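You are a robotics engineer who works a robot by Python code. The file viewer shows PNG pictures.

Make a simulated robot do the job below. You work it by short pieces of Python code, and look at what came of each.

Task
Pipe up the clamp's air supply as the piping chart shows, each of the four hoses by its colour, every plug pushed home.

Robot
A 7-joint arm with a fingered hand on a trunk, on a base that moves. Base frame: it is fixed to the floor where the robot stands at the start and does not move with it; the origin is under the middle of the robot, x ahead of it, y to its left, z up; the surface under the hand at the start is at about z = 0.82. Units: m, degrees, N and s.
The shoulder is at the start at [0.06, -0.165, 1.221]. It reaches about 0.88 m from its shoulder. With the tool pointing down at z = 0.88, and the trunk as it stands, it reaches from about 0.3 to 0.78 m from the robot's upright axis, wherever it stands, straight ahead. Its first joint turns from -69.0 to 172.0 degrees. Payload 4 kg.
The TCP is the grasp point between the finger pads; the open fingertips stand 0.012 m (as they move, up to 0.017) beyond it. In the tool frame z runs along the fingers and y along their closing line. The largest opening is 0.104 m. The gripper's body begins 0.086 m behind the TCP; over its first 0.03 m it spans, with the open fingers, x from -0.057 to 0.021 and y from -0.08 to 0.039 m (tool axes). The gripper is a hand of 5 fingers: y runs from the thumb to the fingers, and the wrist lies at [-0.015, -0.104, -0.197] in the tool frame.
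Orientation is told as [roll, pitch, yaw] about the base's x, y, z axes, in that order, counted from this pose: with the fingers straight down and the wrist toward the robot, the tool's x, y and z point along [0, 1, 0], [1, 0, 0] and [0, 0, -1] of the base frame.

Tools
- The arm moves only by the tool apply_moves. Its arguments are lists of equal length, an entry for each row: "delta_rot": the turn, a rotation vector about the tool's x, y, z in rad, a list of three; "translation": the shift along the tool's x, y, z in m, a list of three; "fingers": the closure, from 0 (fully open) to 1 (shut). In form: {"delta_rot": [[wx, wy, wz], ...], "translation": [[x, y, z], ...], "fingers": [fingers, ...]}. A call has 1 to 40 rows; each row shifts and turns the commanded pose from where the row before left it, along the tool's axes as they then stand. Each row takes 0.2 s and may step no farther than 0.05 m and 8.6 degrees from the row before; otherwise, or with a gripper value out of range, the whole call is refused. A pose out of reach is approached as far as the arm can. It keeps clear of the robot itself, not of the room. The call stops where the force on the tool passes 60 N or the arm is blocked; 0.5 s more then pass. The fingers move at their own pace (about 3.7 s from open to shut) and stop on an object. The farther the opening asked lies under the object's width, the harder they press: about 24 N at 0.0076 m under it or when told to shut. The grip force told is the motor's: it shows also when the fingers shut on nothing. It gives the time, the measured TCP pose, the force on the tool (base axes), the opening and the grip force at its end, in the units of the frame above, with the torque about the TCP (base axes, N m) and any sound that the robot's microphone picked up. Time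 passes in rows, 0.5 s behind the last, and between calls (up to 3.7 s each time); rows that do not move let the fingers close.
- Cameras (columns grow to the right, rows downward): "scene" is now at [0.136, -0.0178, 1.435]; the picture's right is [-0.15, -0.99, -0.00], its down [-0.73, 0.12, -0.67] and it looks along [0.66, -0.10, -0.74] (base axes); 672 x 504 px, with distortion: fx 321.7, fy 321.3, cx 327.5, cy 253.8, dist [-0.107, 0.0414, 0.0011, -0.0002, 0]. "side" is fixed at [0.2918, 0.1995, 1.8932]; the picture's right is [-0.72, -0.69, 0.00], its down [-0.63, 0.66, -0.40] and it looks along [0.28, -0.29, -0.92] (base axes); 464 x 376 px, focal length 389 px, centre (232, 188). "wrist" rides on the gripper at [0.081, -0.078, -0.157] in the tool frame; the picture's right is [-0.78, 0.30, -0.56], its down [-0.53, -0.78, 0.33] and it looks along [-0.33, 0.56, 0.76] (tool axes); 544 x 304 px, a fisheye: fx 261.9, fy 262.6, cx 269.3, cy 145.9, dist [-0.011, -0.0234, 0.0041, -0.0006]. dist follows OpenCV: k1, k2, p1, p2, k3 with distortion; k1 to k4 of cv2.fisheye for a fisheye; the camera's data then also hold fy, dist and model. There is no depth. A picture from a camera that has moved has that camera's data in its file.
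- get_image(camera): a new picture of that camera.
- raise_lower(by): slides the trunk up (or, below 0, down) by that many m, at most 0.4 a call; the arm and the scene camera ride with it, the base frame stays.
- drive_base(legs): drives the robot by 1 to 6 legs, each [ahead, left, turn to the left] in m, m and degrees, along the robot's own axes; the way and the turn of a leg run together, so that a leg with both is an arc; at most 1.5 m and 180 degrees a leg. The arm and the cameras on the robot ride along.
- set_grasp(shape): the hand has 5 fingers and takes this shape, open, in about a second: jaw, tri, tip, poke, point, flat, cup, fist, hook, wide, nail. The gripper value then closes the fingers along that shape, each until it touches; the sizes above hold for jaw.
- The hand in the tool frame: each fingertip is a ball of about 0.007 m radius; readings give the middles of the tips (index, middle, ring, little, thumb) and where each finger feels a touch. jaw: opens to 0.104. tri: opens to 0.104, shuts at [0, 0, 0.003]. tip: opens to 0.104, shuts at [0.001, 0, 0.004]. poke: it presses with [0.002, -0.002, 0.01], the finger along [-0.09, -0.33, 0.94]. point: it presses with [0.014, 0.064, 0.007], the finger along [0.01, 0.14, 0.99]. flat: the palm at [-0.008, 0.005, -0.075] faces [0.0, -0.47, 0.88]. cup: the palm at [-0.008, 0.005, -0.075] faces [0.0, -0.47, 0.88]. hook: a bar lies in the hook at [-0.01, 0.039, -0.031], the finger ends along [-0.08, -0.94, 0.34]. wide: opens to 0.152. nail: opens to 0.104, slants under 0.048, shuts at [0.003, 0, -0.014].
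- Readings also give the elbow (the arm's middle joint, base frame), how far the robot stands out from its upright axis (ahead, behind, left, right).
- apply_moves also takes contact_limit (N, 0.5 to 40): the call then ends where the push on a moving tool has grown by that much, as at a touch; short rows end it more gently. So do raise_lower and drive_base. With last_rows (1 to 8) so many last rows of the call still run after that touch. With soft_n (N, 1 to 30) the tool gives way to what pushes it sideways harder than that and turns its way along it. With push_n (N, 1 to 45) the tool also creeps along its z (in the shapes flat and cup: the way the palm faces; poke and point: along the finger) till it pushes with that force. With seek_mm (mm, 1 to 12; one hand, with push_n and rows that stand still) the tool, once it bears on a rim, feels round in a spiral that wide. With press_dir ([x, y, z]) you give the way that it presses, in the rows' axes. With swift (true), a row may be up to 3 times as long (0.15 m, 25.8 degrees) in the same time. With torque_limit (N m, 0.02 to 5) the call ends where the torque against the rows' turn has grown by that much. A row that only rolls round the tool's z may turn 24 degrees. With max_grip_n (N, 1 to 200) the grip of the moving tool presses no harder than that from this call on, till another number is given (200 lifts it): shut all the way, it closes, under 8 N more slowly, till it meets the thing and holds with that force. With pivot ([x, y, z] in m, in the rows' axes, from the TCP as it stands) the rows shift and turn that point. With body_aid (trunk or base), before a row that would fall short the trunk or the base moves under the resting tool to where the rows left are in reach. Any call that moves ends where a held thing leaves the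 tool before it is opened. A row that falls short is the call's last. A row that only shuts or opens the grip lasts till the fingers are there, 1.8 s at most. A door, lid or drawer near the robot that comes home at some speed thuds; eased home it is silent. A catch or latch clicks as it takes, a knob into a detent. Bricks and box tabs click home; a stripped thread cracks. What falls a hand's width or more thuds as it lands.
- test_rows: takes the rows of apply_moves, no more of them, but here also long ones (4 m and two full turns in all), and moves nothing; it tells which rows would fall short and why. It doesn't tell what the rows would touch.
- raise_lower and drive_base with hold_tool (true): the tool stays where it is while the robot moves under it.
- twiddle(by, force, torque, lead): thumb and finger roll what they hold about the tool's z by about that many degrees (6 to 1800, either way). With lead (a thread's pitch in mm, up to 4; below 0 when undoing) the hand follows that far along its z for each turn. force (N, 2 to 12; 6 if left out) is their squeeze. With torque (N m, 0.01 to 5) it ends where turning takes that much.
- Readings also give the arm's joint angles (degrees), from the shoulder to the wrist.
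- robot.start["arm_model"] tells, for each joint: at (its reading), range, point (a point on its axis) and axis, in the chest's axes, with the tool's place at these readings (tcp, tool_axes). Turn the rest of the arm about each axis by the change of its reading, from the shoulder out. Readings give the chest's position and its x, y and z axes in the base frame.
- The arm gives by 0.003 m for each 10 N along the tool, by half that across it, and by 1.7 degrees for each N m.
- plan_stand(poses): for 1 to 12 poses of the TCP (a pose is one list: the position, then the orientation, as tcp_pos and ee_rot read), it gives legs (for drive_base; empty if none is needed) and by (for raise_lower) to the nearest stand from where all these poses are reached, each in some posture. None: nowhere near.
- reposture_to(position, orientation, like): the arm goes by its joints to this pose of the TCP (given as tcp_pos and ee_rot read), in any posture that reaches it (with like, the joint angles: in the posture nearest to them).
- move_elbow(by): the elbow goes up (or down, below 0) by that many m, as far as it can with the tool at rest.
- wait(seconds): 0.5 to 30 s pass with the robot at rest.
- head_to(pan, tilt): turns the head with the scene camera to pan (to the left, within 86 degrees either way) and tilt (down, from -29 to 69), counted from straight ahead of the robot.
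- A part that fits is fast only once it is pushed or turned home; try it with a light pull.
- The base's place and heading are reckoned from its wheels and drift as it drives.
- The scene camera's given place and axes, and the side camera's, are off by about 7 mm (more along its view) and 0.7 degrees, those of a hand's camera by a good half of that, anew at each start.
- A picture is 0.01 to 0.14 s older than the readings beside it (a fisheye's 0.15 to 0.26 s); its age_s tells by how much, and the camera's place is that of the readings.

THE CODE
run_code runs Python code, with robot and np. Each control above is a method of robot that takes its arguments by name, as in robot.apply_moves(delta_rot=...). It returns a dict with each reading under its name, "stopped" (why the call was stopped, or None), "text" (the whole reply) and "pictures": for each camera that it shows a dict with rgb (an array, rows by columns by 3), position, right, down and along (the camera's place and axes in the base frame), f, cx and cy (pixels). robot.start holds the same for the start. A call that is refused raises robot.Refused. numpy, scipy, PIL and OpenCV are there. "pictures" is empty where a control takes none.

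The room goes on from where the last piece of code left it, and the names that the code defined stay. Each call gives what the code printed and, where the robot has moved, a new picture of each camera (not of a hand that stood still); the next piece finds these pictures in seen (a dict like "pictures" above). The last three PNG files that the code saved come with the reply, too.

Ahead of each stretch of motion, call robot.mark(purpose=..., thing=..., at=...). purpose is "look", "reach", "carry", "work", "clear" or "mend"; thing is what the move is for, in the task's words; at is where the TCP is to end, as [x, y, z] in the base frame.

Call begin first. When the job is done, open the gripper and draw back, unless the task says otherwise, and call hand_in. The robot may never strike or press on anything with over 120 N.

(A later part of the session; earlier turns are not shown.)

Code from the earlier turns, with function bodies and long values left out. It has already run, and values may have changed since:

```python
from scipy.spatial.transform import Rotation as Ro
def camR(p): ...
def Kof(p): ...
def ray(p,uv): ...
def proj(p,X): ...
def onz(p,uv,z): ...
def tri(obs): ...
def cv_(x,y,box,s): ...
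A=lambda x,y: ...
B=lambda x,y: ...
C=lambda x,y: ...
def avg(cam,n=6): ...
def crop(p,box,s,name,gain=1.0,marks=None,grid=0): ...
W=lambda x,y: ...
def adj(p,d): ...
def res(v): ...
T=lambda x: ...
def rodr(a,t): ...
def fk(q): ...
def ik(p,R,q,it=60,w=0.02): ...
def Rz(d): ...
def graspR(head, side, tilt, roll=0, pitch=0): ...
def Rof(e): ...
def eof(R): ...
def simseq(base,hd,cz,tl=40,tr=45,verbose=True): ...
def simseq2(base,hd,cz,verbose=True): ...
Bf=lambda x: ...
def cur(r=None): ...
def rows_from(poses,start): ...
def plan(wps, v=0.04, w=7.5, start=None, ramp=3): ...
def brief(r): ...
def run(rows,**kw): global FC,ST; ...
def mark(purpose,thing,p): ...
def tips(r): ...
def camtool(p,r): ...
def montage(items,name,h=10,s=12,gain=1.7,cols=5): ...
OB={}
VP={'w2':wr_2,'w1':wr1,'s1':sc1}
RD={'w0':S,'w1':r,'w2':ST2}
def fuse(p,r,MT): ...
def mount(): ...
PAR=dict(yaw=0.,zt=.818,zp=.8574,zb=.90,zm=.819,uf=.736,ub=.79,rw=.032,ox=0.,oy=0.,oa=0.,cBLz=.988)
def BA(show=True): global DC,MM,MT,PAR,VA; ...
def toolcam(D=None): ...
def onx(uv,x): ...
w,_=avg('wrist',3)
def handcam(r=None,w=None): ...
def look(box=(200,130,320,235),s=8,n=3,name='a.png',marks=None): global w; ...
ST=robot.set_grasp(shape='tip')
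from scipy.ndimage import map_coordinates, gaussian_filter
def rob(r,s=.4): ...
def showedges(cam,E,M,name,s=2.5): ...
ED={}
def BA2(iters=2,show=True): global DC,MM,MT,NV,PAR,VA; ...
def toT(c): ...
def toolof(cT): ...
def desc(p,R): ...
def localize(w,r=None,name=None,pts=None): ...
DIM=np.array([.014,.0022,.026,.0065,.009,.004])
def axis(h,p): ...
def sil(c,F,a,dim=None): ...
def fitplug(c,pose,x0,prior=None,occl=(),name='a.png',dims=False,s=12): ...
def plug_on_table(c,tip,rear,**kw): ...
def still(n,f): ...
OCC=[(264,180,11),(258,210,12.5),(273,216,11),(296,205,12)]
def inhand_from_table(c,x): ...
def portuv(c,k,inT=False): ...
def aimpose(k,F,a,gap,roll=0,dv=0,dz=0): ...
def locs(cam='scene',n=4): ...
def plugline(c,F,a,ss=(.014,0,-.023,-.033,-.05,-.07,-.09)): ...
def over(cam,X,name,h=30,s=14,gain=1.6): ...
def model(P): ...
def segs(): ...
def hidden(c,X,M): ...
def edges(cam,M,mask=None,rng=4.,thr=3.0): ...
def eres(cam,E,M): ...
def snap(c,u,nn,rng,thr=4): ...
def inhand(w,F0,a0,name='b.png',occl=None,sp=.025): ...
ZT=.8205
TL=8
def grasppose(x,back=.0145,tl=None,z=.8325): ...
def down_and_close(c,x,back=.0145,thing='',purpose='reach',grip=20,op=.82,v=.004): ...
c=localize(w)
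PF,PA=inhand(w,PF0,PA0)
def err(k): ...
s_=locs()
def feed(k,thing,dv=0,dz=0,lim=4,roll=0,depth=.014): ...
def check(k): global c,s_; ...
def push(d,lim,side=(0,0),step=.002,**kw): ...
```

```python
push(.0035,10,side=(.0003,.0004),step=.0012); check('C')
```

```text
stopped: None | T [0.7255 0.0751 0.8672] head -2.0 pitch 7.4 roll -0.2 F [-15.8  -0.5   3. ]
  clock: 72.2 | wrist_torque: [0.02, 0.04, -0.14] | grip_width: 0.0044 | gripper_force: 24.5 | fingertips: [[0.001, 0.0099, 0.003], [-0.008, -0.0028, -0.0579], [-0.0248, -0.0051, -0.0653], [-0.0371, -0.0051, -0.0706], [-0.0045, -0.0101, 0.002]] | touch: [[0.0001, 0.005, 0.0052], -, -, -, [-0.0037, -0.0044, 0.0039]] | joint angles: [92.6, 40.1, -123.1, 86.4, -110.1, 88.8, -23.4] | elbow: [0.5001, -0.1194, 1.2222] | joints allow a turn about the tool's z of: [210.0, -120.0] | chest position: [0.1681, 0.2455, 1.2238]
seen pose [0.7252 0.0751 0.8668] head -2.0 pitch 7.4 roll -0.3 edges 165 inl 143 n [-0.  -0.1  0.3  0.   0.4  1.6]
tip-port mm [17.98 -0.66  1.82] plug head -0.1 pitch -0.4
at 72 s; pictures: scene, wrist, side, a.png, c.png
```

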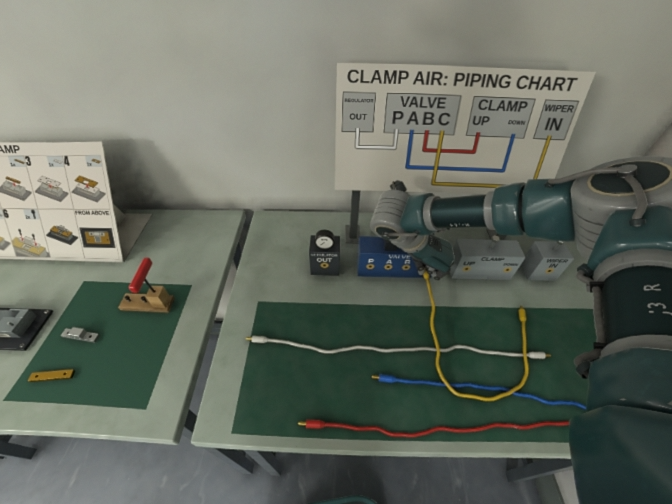

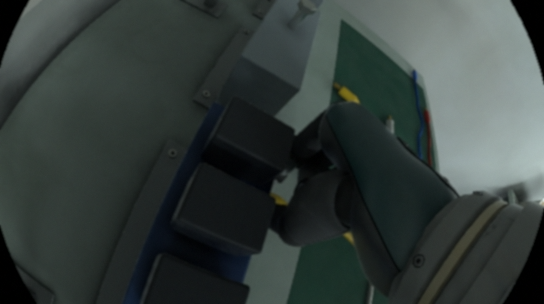

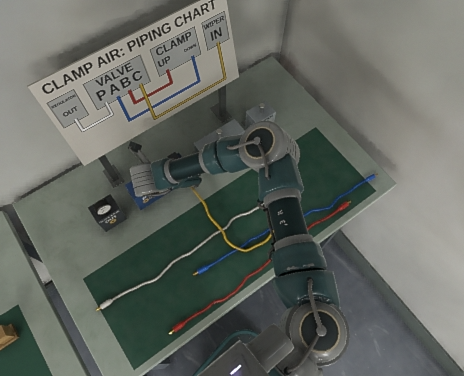

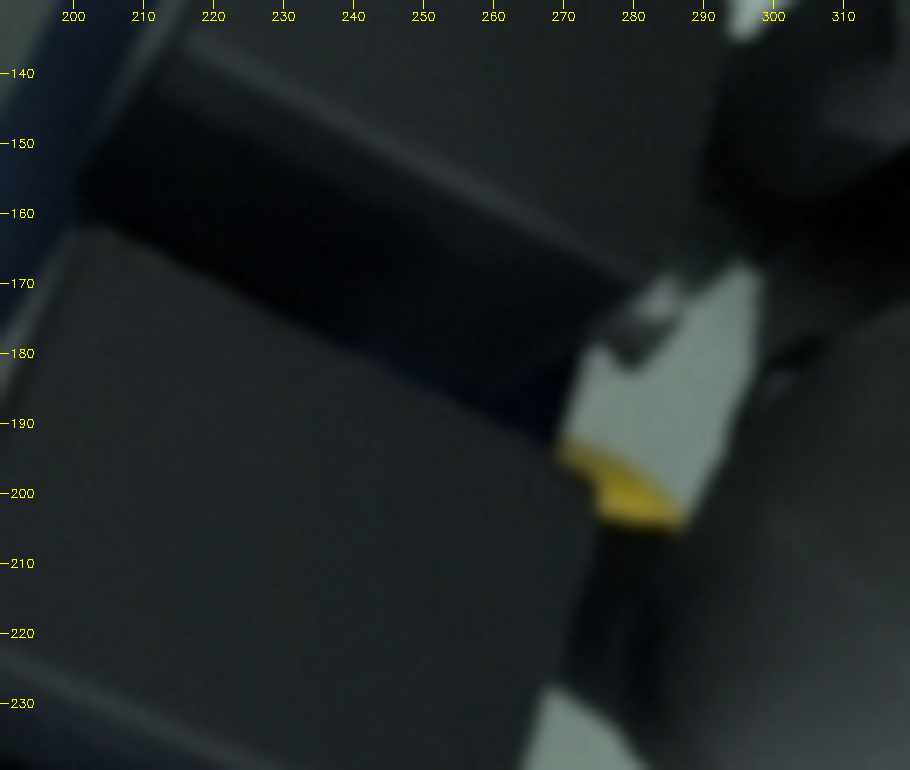

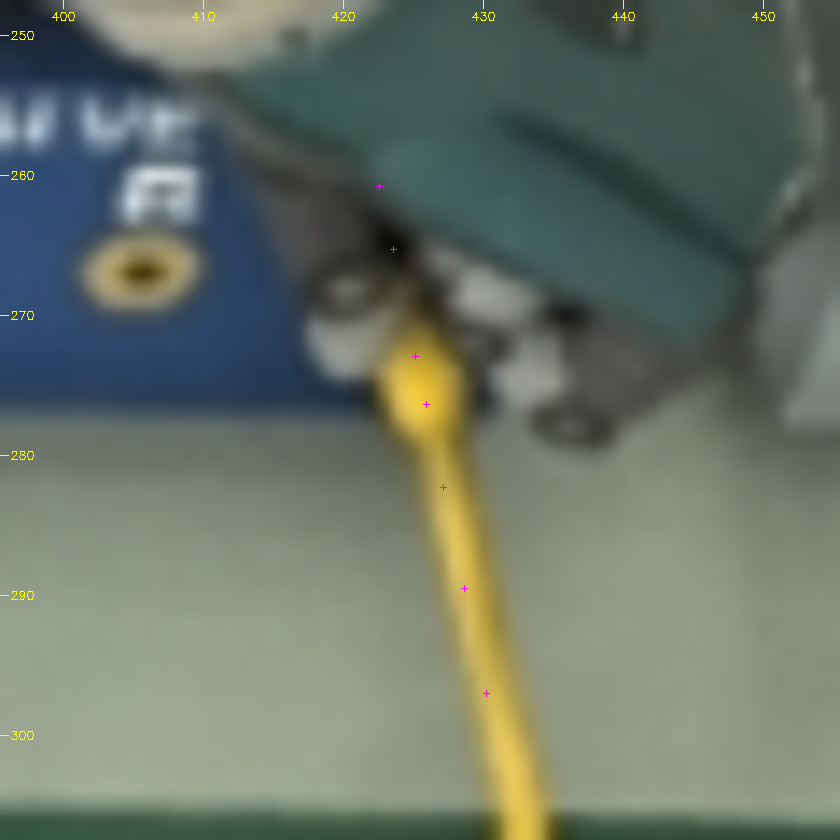

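```python
def pull(d,side=(0,0),n=4):
    p,R=toolof(c); nrm=axis(np.degrees(PAR['yaw']),0)
    poses=[(p+(-nrm*d+np.array([0,*side]))*(i+1)/n,R) for i in range(n)]
    dr,tr=rows_from(poses,(p,R)); return run(dict(delta_rot=dr,translation=tr,fingers=[1.]*n))
mark('work','yellow hose, light pull at valve C',toolof(c)[0]-[.006,0,0])
pull(.0115); check('C')
```

```text
stopped: None | T [0.7221 0.0759 0.8671] head -1.7 pitch 8.1 roll -0.2 F [ 1.9 -0.9  1. ]
  clock: 73.5 | wrist_torque: [-0.01, 0.0, -0.03] | grip_width: 0.0044 | gripper_force: 24.5 | fingertips: [[0.0016, 0.0096, 0.0038], [-0.008, -0.0028, -0.0579], [-0.0248, -0.0051, -0.0653], [-0.0371, -0.0051, -0.0706], [-0.0023, -0.0101, 0.0026]] | touch: [[0.001, 0.0055, 0.0049], -, -, -, [-0.0015, -0.0065, 0.004]] | joint angles: [93.1, 41.2, -123.3, 89.1, -111.2, 89.0, -21.7] | elbow: [0.4965, -0.1268, 1.2275] | joints allow a turn about the tool's z of: [210.0, -120.0] | chest position: [0.1727, 0.244, 1.2229]
seen pose [0.7224 0.0755 0.8668] head -1.7 pitch 8.1 roll -0.2 edges 161 inl 138 n [-0.3 -0.4  0.2  0.1 -0.1  1.6]
tip-port mm [15.21 -0.09  2.18] plug head 0.3 pitch 0.2
at 74 s; pictures: scene, wrist, side, a.png, c.png
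```

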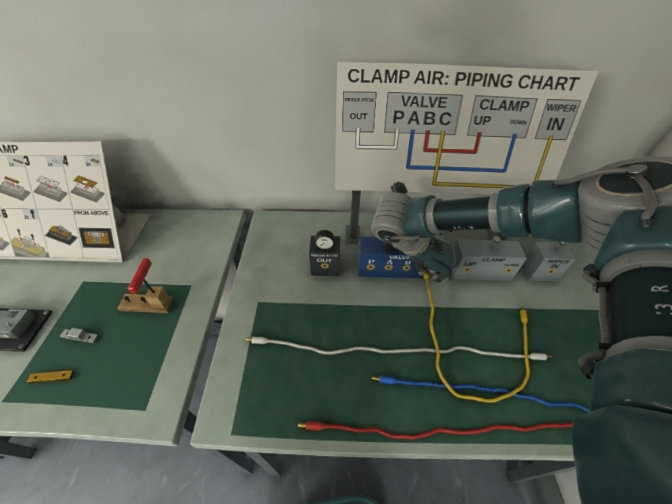

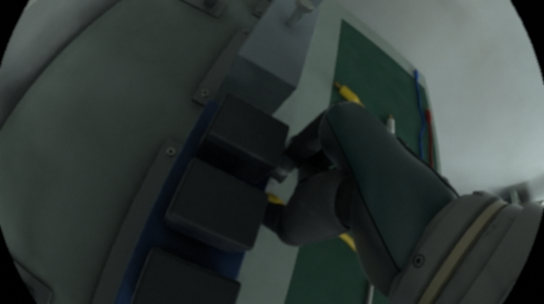

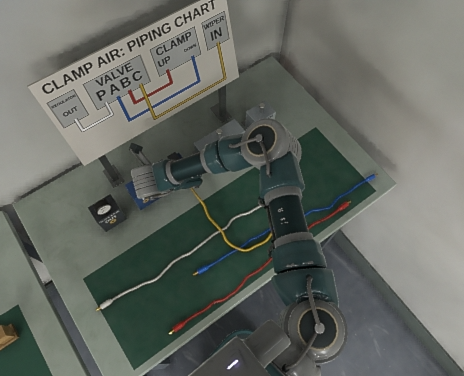

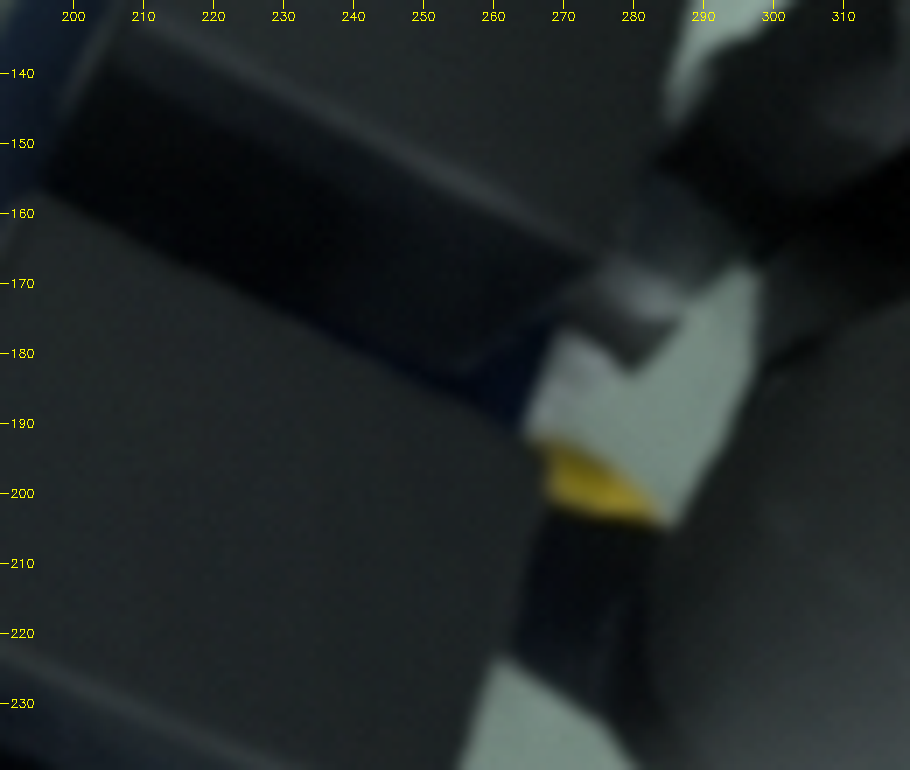

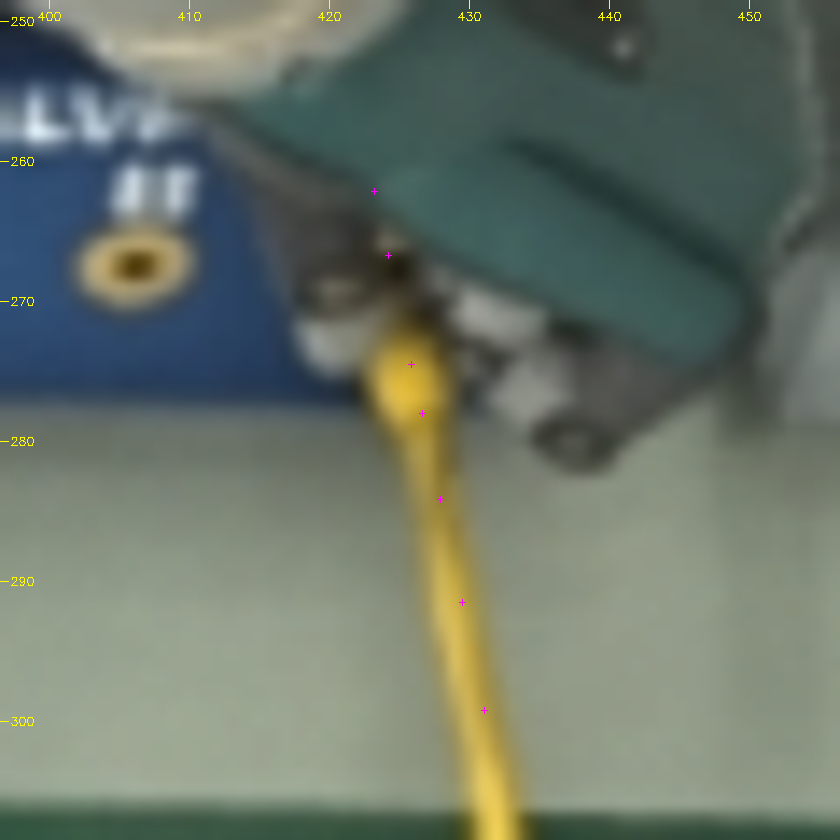

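```python
crop(w,(320,70,380,110),14,'a.png',1.5,None,10)
x=plug_on_table(c,(333.5,82.5),(352,100),name='b.png',s=16)
x2=plug_on_table(s_,(522.5,305.5),(525.5,323),name='c.png',s=16)
```

```text
plug front u,v,head [ 0.6442 -0.1408 -1.0034]
plug front u,v,head [  0.639   -0.1404 -15.7813]
at 74 s; pictures: a.png, b.png, c.png
```

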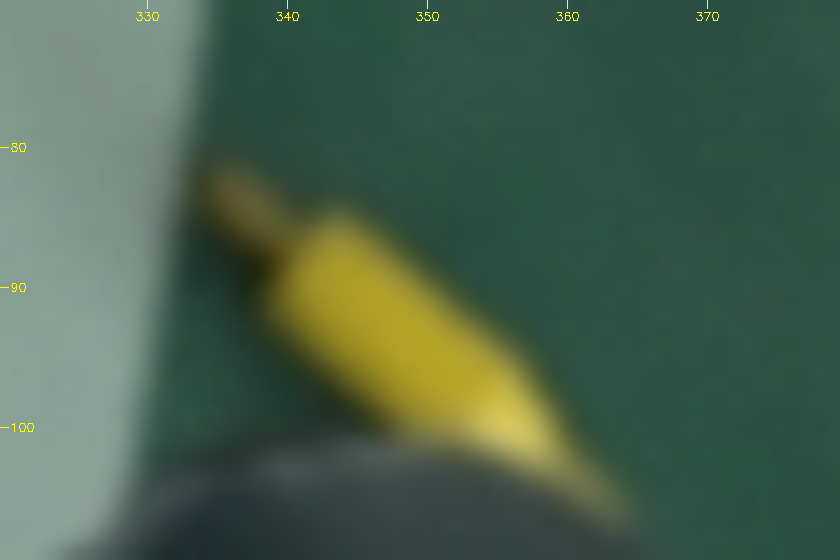

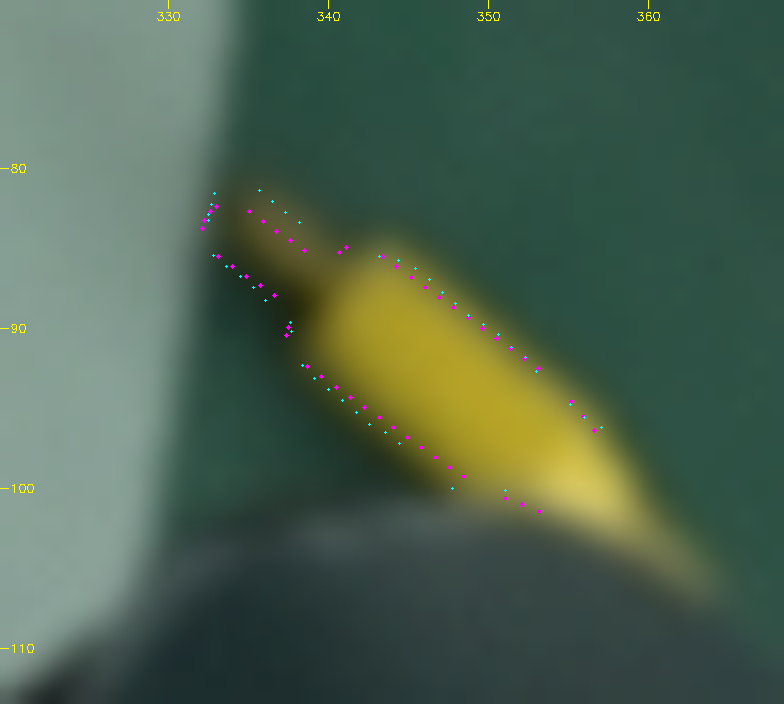

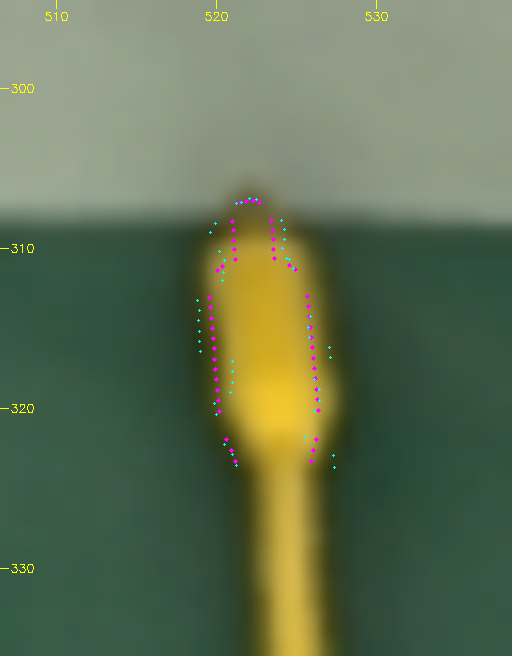

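```python
def release(thing,op=.80):
    mark('clear',thing,toolof(c)[0]+[-.01,0,.03]); run(still(1,op))
release('yellow hose, plug in valve C')
p,R=toolof(c); p=p+[-.001,0,0]
pg,Rg=grasppose([.643,-.1425,-12]); tg=pg+[0,0,.018]
rows,poses=plan([(p+[-.008,0,.025],R,.8),([.655,-.04,.905],graspR(-7,1,TL),.8),(tg,Rg,.8)],v=.03,start=(p,R),ramp=3)
t=robot.test_rows(**rows); print(len(poses),t['text'])
mark('reach','yellow hose, second plug',tg); run(rows)
look(); c=localize(w); s_=locs()
def homeview(cam,k,name='c.png',h=22,s=18):
    u,_=sil(cam,T(MM[k]),axis(0,0)); m=np.round(u.mean(0)); return crop(cam,(m[0]-h,m[1]-h,m[0]+h,m[1]+h),s,name,1.6,u,10)
homeview(s_,'C');
```

```text
stopped: None | T [0.7212 0.0747 0.8675] head -1.7 pitch 8.0 roll -0.1 F [ 0.8 -0.6  0.2]
  clock: 75.1 | mean force: [0.91, -0.14, -0.17] | wrist_torque: [-0.07, 0.02, 0.02] | grip_width: 0.0201 | gripper_force: 0.1 | fingertips: [[0.0001, 0.0178, 0.004], [-0.0093, -0.004, -0.049], [-0.0253, -0.007, -0.0562], [-0.0376, -0.0077, -0.0631], [-0.0008, -0.0192, 0.0028]] | joint angles: [93.1, 41.3, -123.3, 89.2, -111.1, 89.0, -21.7] | elbow: [0.4981, -0.127, 1.2267] | joints allow a turn about the tool's z of: [210.0, -120.0] | chest position: [0.1719, 0.245, 1.2229]
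12 every row is in reach
fingertips at the last pose, as now bent (base frame): [[0.585, -0.267, 0.846], [0.579, -0.241, 0.897], [0.564, -0.232, 0.902], [0.553, -0.226, 0.907], [0.599, -0.233, 0.847]]
stopped: None | T [ 0.6278 -0.1414  0.8492] head -12.0 pitch 7.6 roll 0.1 F [-0.1  0.7  0.2]
  clock: 78.1 | wrist_torque: [0.0, 0.01, 0.02] | grip_width: 0.0197 | gripper_force: 0.1 | fingertips: [[0.0001, 0.0178, 0.004], [-0.0086, -0.0037, -0.0465], [-0.0248, -0.0072, -0.0552], [-0.0352, -0.0086, -0.0623], [-0.0008, -0.0192, 0.0028]] | joint angles: [93.0, 74.2, -124.9, 99.2, -123.4, 85.0, -29.1] | elbow: [0.3405, -0.2396, 1.2149] | joints allow a turn about the tool's z of: [230.0, -100.0] | chest position: [0.1724, 0.2436, 1.2213]
seen pose [ 0.6274 -0.1404  0.8506] head -12.1 pitch 7.5 roll 0.1 edges 130 inl 120 n [ 0.4  0.7 -1.  -1.3  1.2 -0.9]
at 78 s; pictures: scene, wrist, side, a.png, c.png
```

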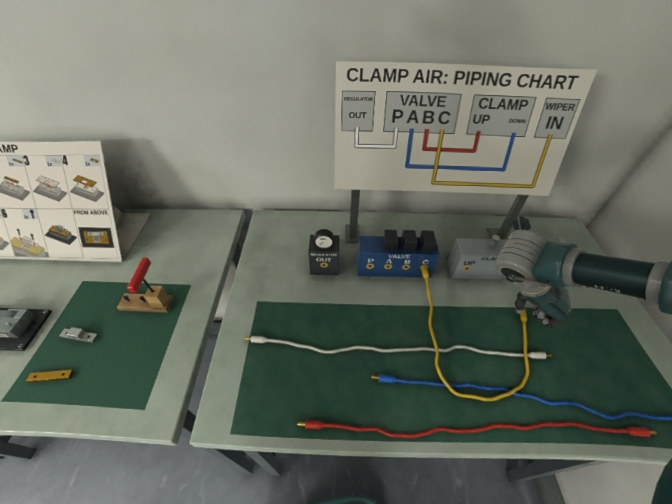

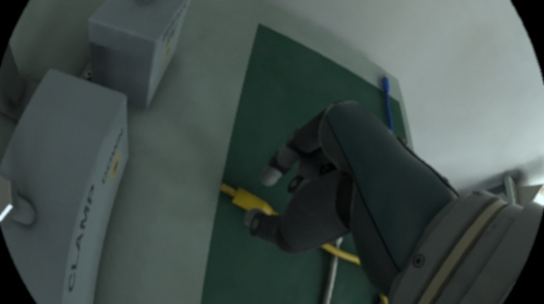

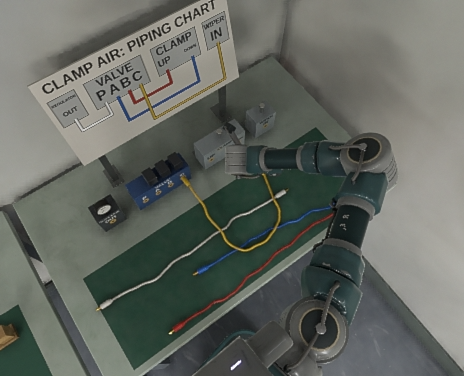

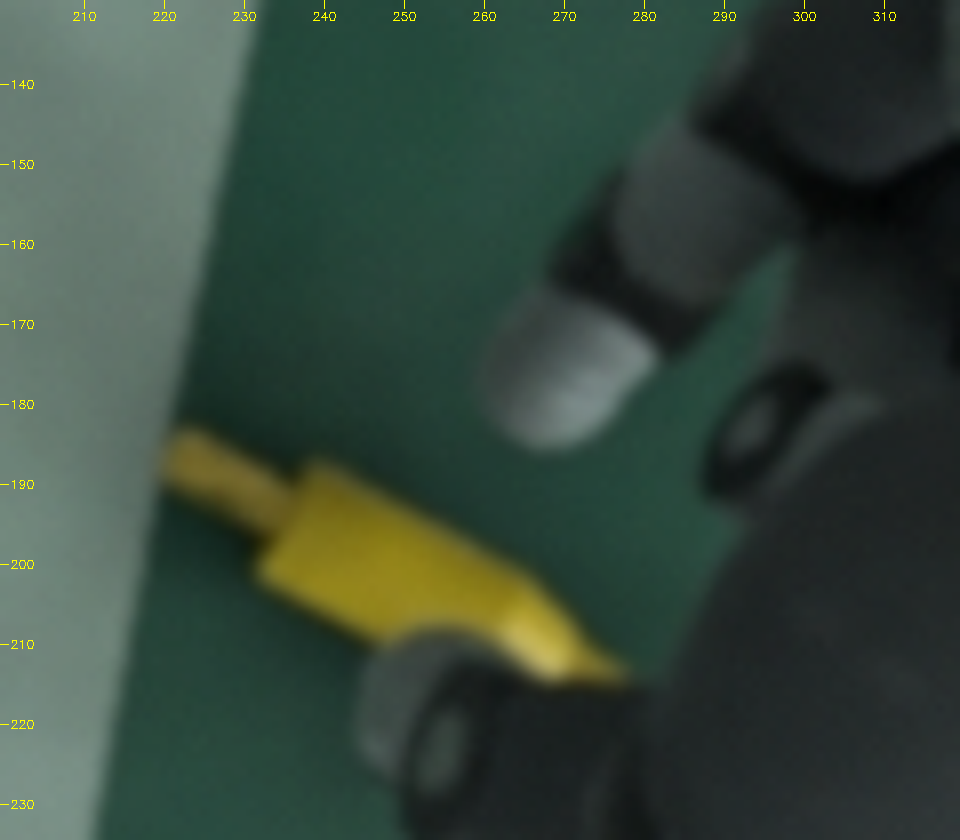

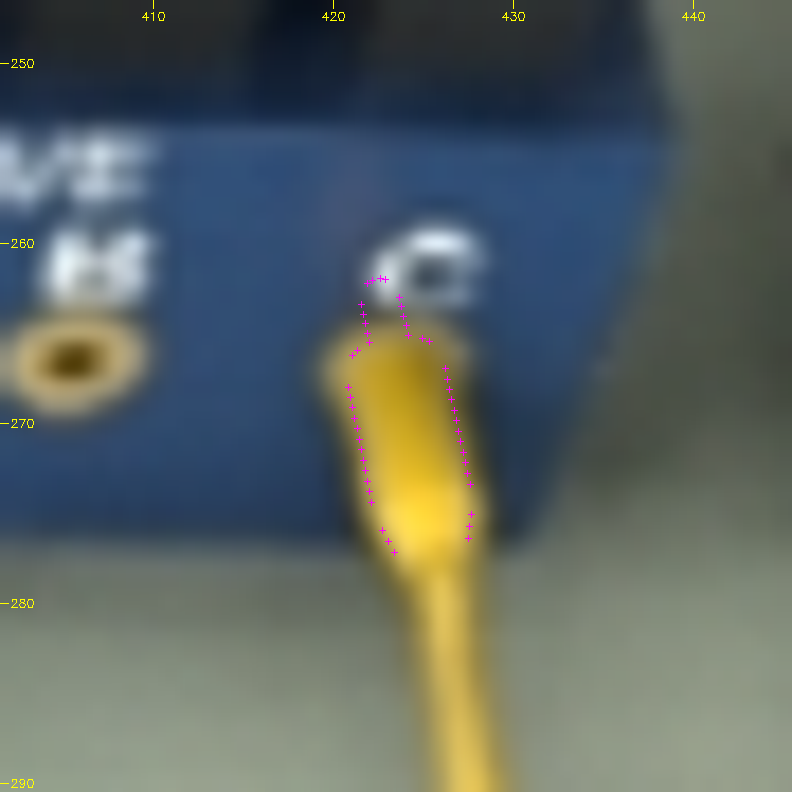

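```python
VP['wb']=w; RD['wb']=ST
OCCO=[(268,175,11),(255,219,13),(270,226,12),(296,208,13)]
x=plug_on_table(c,(220,185.5),(271,212),occl=OCCO,name='b.png')
down_and_close(c,x,back=.0155,thing='yellow hose, second plug',op=.8,v=.005)
look(); c=localize(w)
def held_on_table(name='c.png'):
    p,R=toolof(c); a=R[:,0].copy(); a[2]=0; a/=np.linalg.norm(a); G=p+R@[0,-.0013,.005]; G[2]=ZT+DIM[3]
    x=plug_on_table(c,proj(c,G+a*(.0153+.014)),proj(c,G-a*.015),occl=OCC,name=name); return inhand_from_table(c,x)
PF0,PA0=held_on_table()
```

```text
plug front u,v,head [  0.6429  -0.1416 -12.6866]
stopped: stopped in row 9: the force on the tool changed by as much as was asked; the commanded pose now lies on the row's line, as far along as the tool got | T [ 0.6274 -0.1378  0.8323] head -12.7 pitch 8.4 roll 0.2 F [-0.2 -0.4 -0.5]
  clock: 80.6 | wrist_torque: [0.0, 0.01, -0.01] | grip_width: 0.0239 | gripper_force: 0.2 | fingertips: [[-0.0009, 0.0167, 0.0024], [-0.0086, -0.0037, -0.0465], [-0.0248, -0.0072, -0.0552], [-0.0352, -0.0086, -0.0623], [-0.0008, -0.0192, 0.0028]] | joint angles: [90.3, 72.7, -125.1, 98.1, -124.1, 82.7, -26.2] | elbow: [0.3468, -0.2384, 1.2077] | joints allow a turn about the tool's z of: [230.0, -110.0] | chest position: [0.1726, 0.2438, 1.2213] | stopped in row 9: the force on the tool changed by as much as was asked; the commanded pose now lies on the row's line, as far along as the tool got
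stopped: None | T [ 0.626  -0.1392  0.8327] head -12.7 pitch 8.4 roll 0.2 F [ 0.1  0.4 -0.2]
  clock: 82.1 | mean force: [-0.02, 0.14, 0.08] | wrist_torque: [0.03, 0.0, -0.05] | grip_width: 0.0083 | gripper_force: 19.7 | fingertips: [[0.001, 0.0086, 0.0026], [-0.0079, -0.0039, -0.0528], [-0.0253, -0.007, -0.0609], [-0.0357, -0.0078, -0.0666], [-0.0015, -0.0121, 0.0016]] | touch: [[0.0007, 0.0043, 0.0042], -, -, -, [-0.0007, -0.008, 0.0036]] | joint angles: [90.3, 72.9, -125.1, 98.3, -124.2, 82.7, -26.1] | elbow: [0.3478, -0.2396, 1.2114] | joints allow a turn about the tool's z of: [230.0, -110.0] | chest position: [0.1726, 0.2438, 1.2214]
seen pose [ 0.6261 -0.1381  0.8327] head -12.7 pitch 8.4 roll 0.2 edges 127 inl 116 n [-0.3  0.5 -0.8 -0.8 -0.4 -0.2]
plug front u,v,head [  0.6432  -0.14   -11.3469]
in hand: front [ 0.016  -0.0018  0.0084] axis [ 0.9891 -0.0227  0.1457] at x=0 [ 0.     -0.0015  0.0061]
at 82 s; pictures: scene, wrist, side, b.png, a.png, c.png
```

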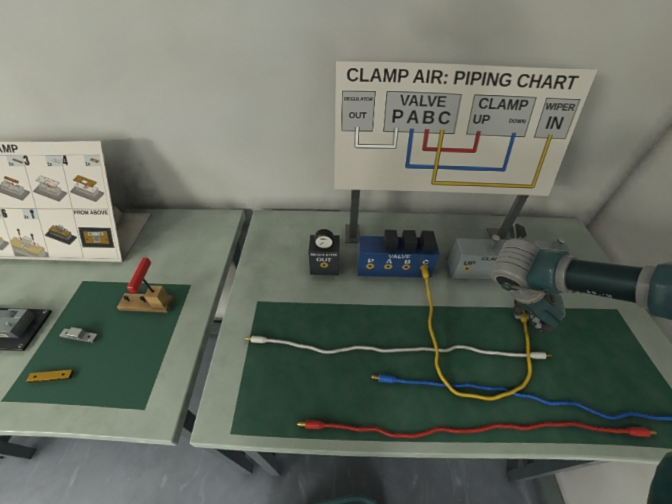

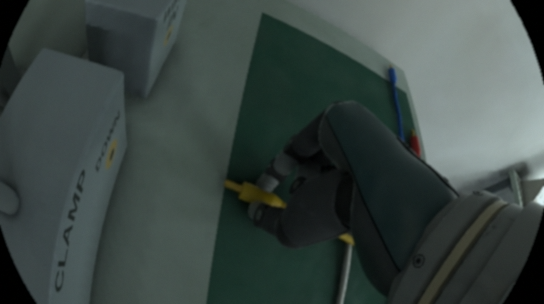

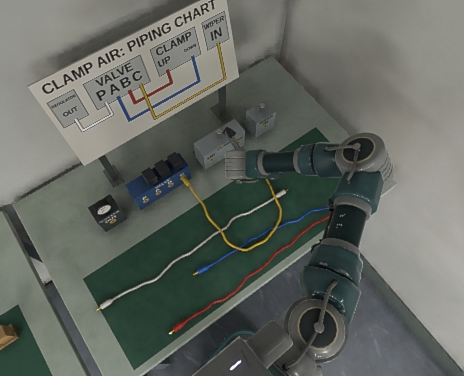

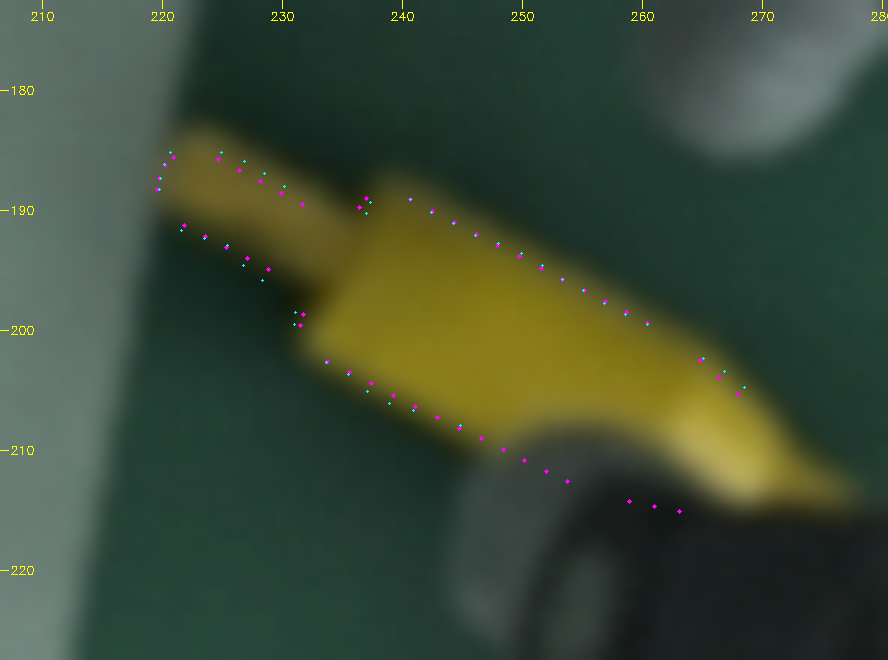

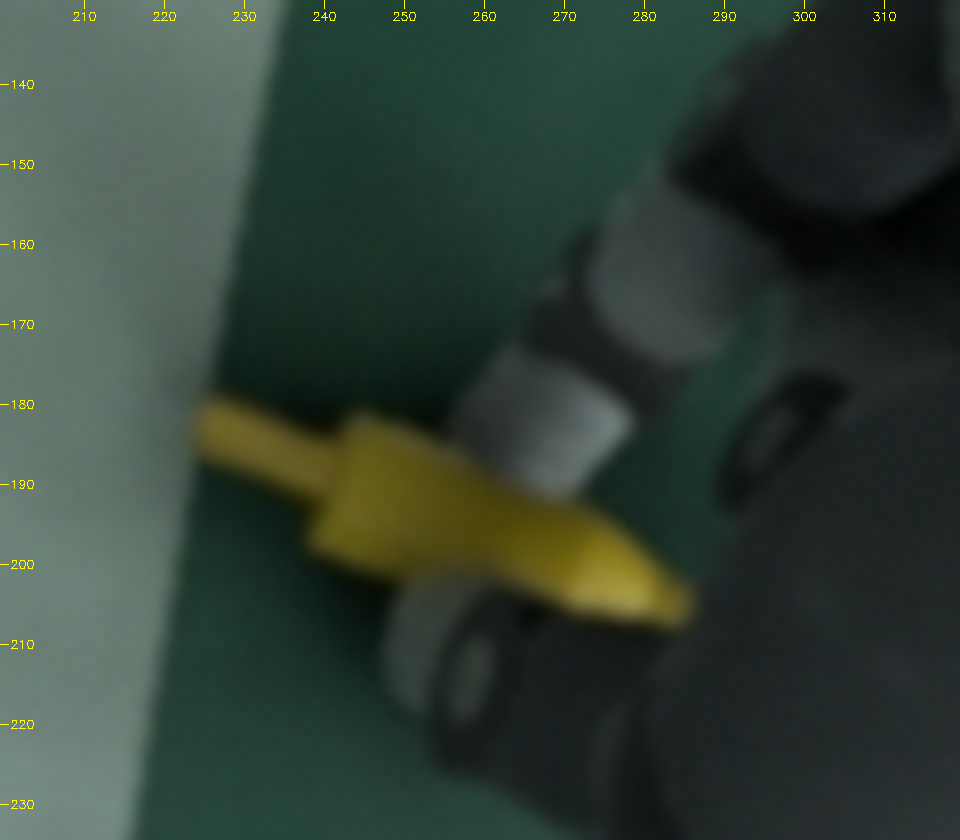

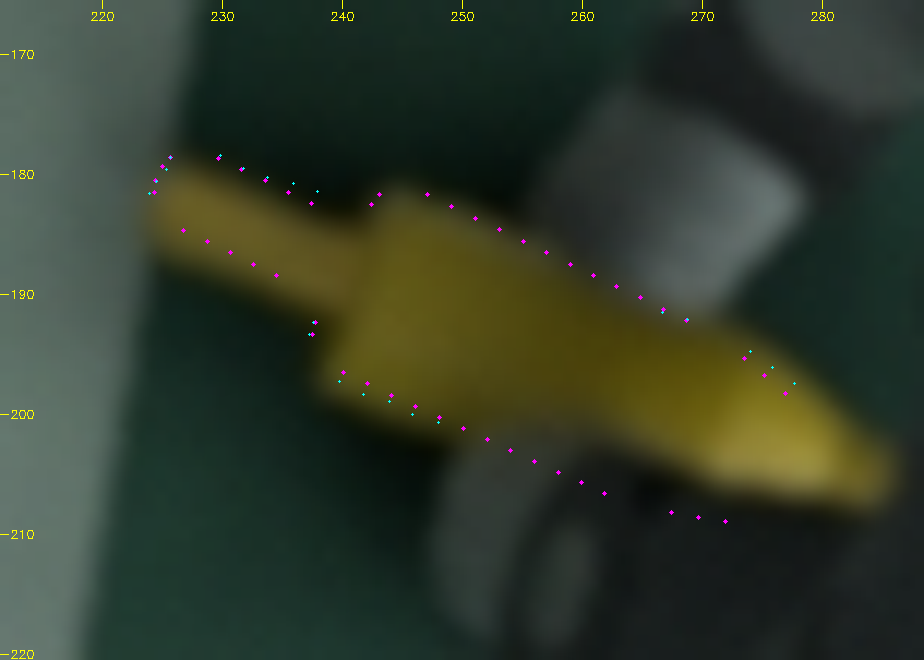

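```python
VP['wc']=w; RD['wc']=ST
ZP=ZT+.0065; DIM[:4]=[.014,.0027,.024,.0066]
def plug_on_table(c,tip,rear,**kw):
    z=ZP; t=onz(c,tip,z); a=t-onz(c,rear,z); a/=np.linalg.norm(a); F=t-DIM[0]*a
    x=fitplug(c,lambda x:(np.array([x[0],x[1],z]),axis(x[2],0)),[F[0],F[1],np.degrees(np.arctan2(a[1],a[0]))],**kw); print('plug front u,v,head',x); return x
def inhand_from_table(c,x):
    p,R=toolof(c); F=R.T@(np.array([x[0],x[1],ZP])-p); a=R.T@axis(x[2],0); print('in hand: front',F,'axis',a,'at x=0',F-a*F[0]/a[0]); return F,a
x=plug_on_table(c,(223.5,181.5),(284,204.5),occl=OCC,name='d.png'); PF0,PA0=inhand_from_table(c,x)
def relaxed(F,a):
    G=F-a*F[0]/a[0]; b=a.copy(); b[1]=-.03; b/=np.linalg.norm(b); return G+b*F[0]/a[0],b
def tipuv(w):
    f=w['f32']; Y=gaussian_filter(.85*f[...,0]-.5*f[...,1]-f[...,2],1.); return Y
def inhand(w,F0,a0,name='b.png',occl=None,sp=.02):
    tc=toolcam(); tc['rgb']=w['rgb']; tc['f32']=w['f32']
    s0=F0[0]/a0[0]; G0=F0-a0*s0
    def pose(x):
        a=Ro.from_rotvec([0,x[3],x[4]]).apply(a0); return G0+[0,x[1],x[2]]+(s0+x[0])*a,a
    Y=tipuv(w); ys=np.linspace(-.2,.2,41); sc_=[]
    for y in ys:
        F,a=pose([0,0,0,0,y]); u=proj(tc,[F+s*a+[0,o,0] for s in (.005,.007,.009,.011) for o in (-.002,-.001,0,.001,.002)]); sc_.append(map_coordinates(Y,[u[:,1],u[:,0]],order=1).mean())
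    x=fitplug(tc,pose,[0,0,0,0,ys[np.argmax(sc_)]],prior=lambda x:x/np.array([.0004,.0004,.0003,sp,.1]),occl=OCC if occl is None else occl,name=name)
    F,a=pose(x); print('shift mm',(x[:3]*1000).round(2),'pitch/yaw deg',np.degrees(x[3:]).round(1),'front',F,'axis',a,'tip',F+DIM[0]*a); return F,a
p,R=toolof(c); tg,Rg=aimpose('IN',*relaxed(PF0,PA0),.014)
rows,poses=plan([(p+[0,-.004,.022],R,1.),(tg+[-.025,.006,.003],Rg,1.),(tg,Rg,1.)],v=.02,w=4,start=(p,R),ramp=3)
t=robot.test_rows(**rows); print(len(poses),t['text'])
mark('carry','yellow hose, plug to wiper IN',tg); run(rows)
look((150,100,320,240),6); c=localize(w,name='a.png'); PF,PA=inhand(w,PF0,PA0); err('IN'); s_=locs(); over(s_,plugline(c,PF,PA),'c.png');
```

```text
plug front u,v,head [  0.6432  -0.1399 -10.8908]
in hand: front [ 0.0161 -0.002   0.0081] axis [ 0.9889 -0.0306  0.1457] at x=0 [ 0.     -0.0015  0.0058]
10 every row is in reach
fingertips at the last pose, as now bent (base frame): [[0.637, -0.362, 0.861], [0.623, -0.345, 0.915], [0.607, -0.339, 0.921], [0.595, -0.335, 0.925], [0.639, -0.341, 0.862]]
stopped: None | T [ 0.6923 -0.2316  0.8644] head -1.8 pitch 8.4 roll 0.0 F [-0.1 -0.  -0.7]
  clock: 84.5 | wrist_torque: [0.01, -0.02, 0.0] | grip_width: 0.0083 | gripper_force: 19.7 | fingertips: [[0.001, 0.0086, 0.0026], [-0.0083, -0.0016, -0.058], [-0.0245, -0.0042, -0.0656], [-0.0366, -0.0046, -0.0703], [-0.0001, -0.0118, 0.0026]] | touch: [[0.0011, 0.0055, 0.0045], -, -, -, [-0.0002, -0.0083, 0.0039]] | joint angles: [88.7, 75.8, -117.3, 81.5, -126.0, 71.6, -53.4] | elbow: [0.3318, -0.2419, 1.2093] | joints allow a turn about the tool's z of: [80.0, -70.0] | chest position: [0.1709, 0.2424, 1.2215]
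seen pose [ 0.6893 -0.2314  0.8645] head -1.8 pitch 8.3 roll 0.1 edges 87 inl 48 n [ 1.7  1.2  0.2 -0.6  1.1 -2. ]
shift mm [-0.12 -0.3   0.07] pitch/yaw deg [-0.4  1.1] front [ 0.0159 -0.002   0.0083] axis [ 0.9883 -0.0124  0.1518] tip [ 0.0298 -0.0021  0.0104]
tip-port mm [-14.94   0.05  -0.56] plug head -1.0 pitch -0.4
at 85 s; pictures: scene, wrist, side, a.png, b.png, c.png
```

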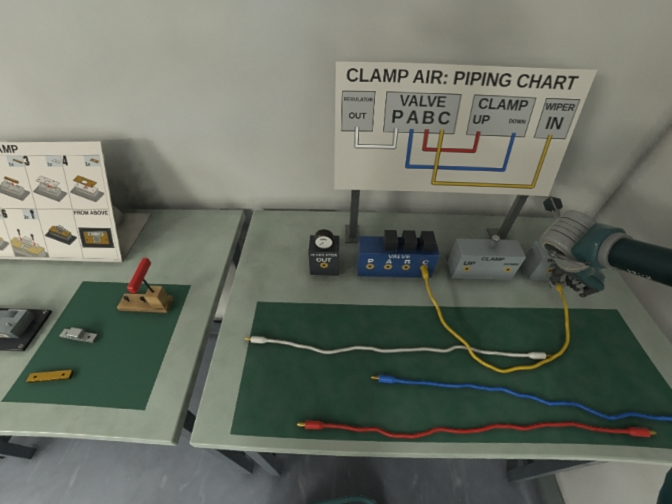

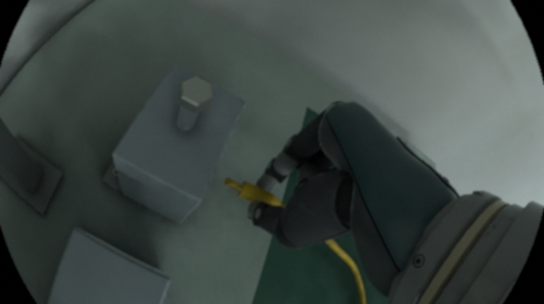

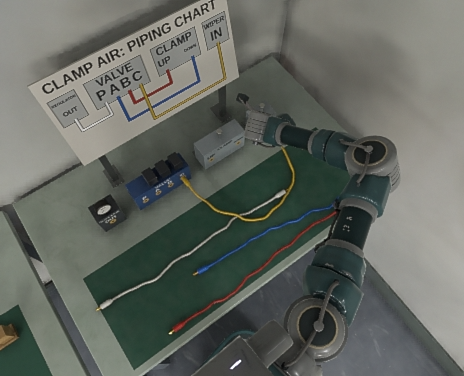

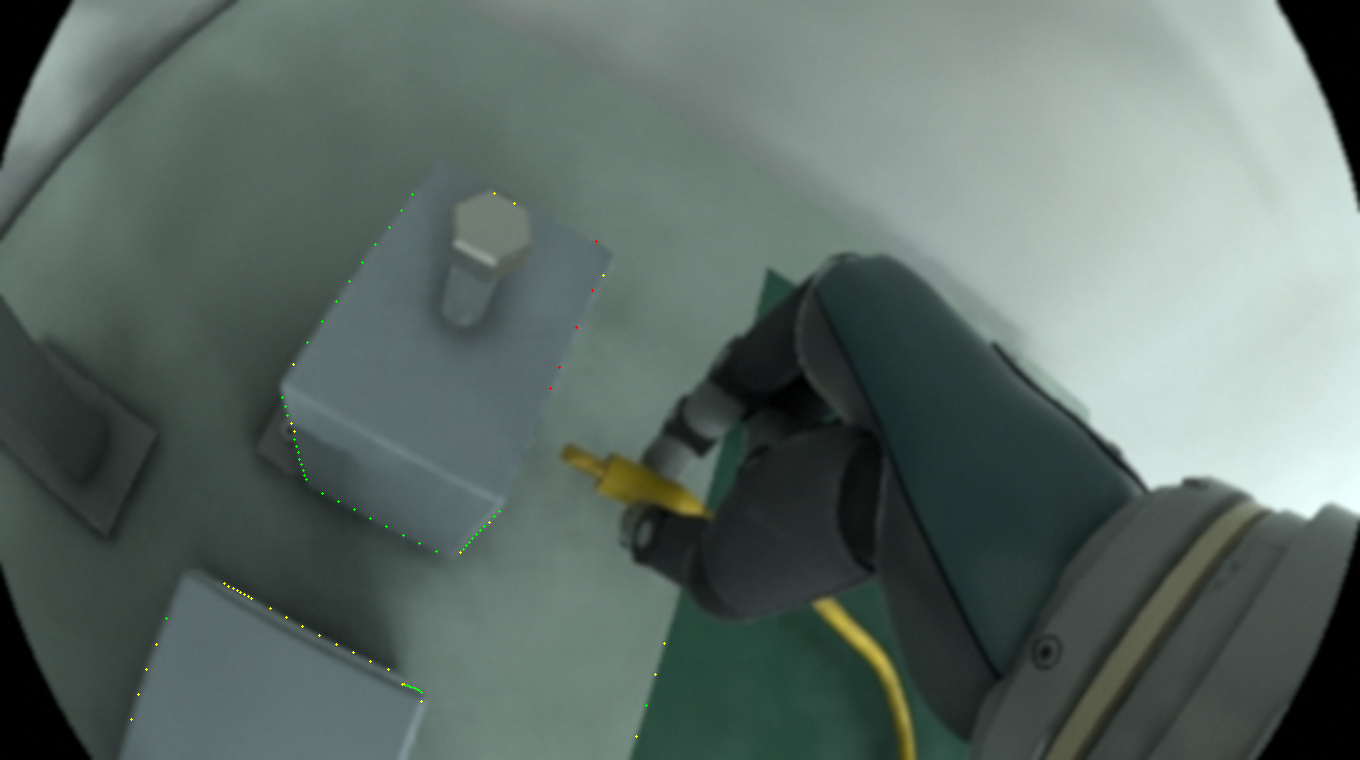

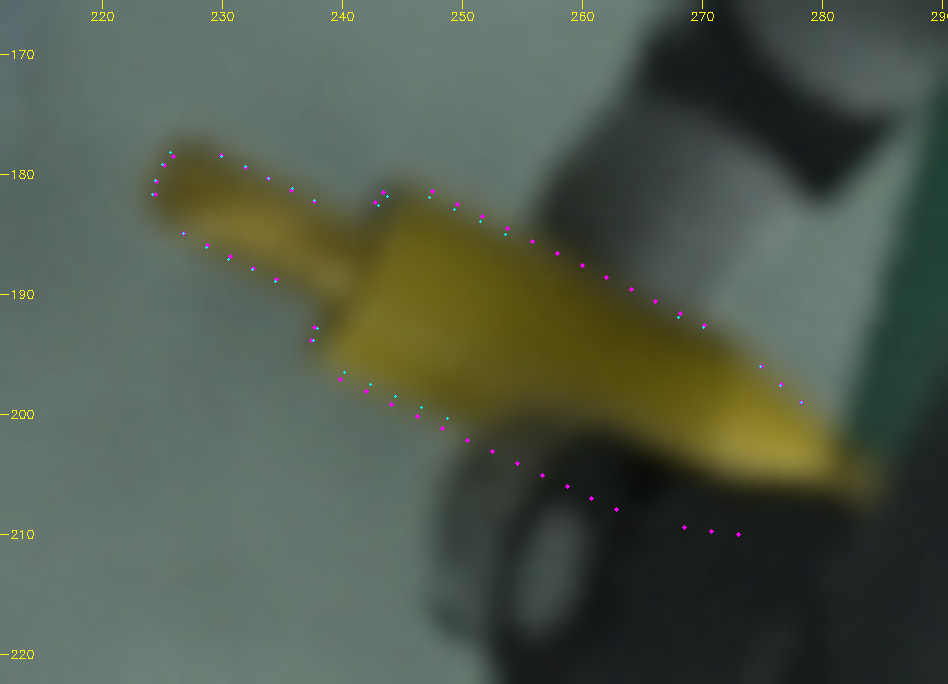

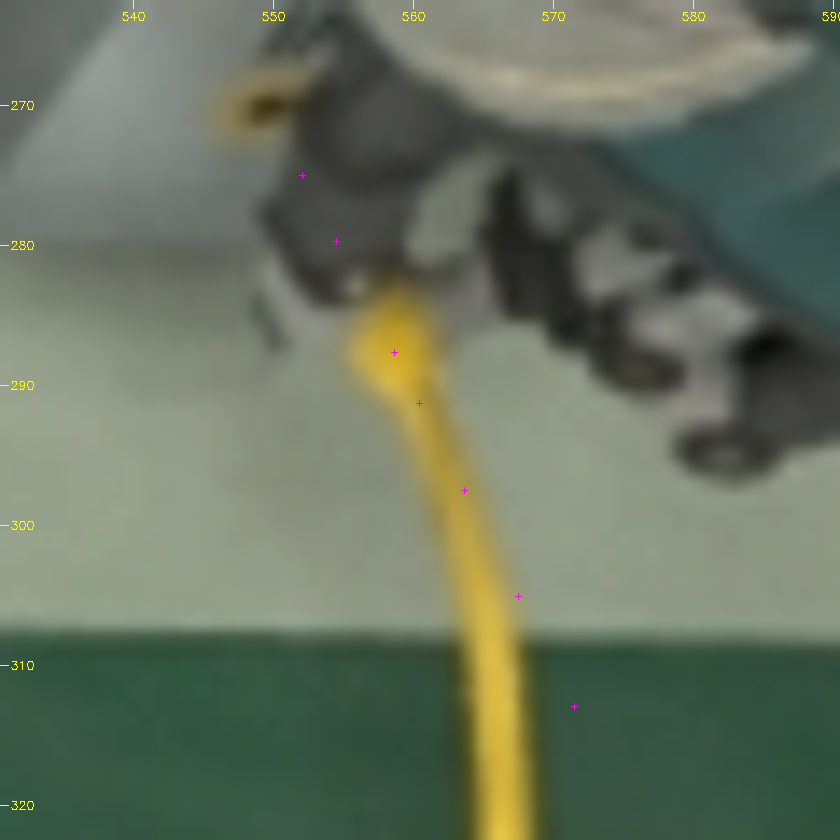

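```python
VP['wd']=w; RD['wd']=ST
for v in ('wb','wc'):
    cc=localize(VP[v],RD[v]); OB[v]={k:portuv(cc,k,True) for k in ('DOWN','IN')}; print({k:np.round(np.array(uv)-proj(cc,T(MM[k])),2) for k,uv in OB[v].items()})
for v in ('w3','w4','w5'): VP.pop(v,None)
BA2(2); c=toT(VA['wd']); showedges(VA['wd'],ED['wd'],MM,'a.png'); print(desc(*toolof(c)))
cc=toT(VA['wc']); x=plug_on_table(cc,(223.5,181.5),(284,204.5),occl=OCC,name='b.png'); PF0,PA0=inhand_from_table(cc,x)
PF,PA=inhand(w,PF0,PA0,name=None); err('IN')
```

```text
seen pose [ 0.6274 -0.1404  0.8506] head -12.1 pitch 7.5 roll 0.1 edges 130 inl 120 n [ 0.4  0.7 -1.  -1.3  1.2 -0.9]
{'DOWN': array([0.4 , 0.44]), 'IN': array([ 0.71, -0.54])}
seen pose [ 0.6261 -0.1381  0.8327] head -12.7 pitch 8.4 roll 0.2 edges 127 inl 116 n [-0.3  0.5 -0.8 -0.8 -0.4 -0.2]
{'DOWN': array([0.36, 0.33]), 'IN': array([ 0.64, -0.19])}
Traceback (most recent call last):
  File "code47", line 6, in <module>
    BA2(2); c=toT(VA['wd']); showedges(VA['wd'],ED['wd'],MM,'a.png'); print(desc(*toolof(c)))
    ~~~^^^
  File "code20", line 52, in BA2
    MT=mount(); keys=list(PAR); vs=list(VP); base={v:(fuse(VP[v],RD[v],MT) if v in RD else VP[v]) for v in vs}
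  File "code12", line 13, in mount
    m=[camtool(VP[k],RD[k]) for k in RD]
               ~~^^^
KeyError: 'w3'
at 85 s; pictures: none, as the robot has not moved
```

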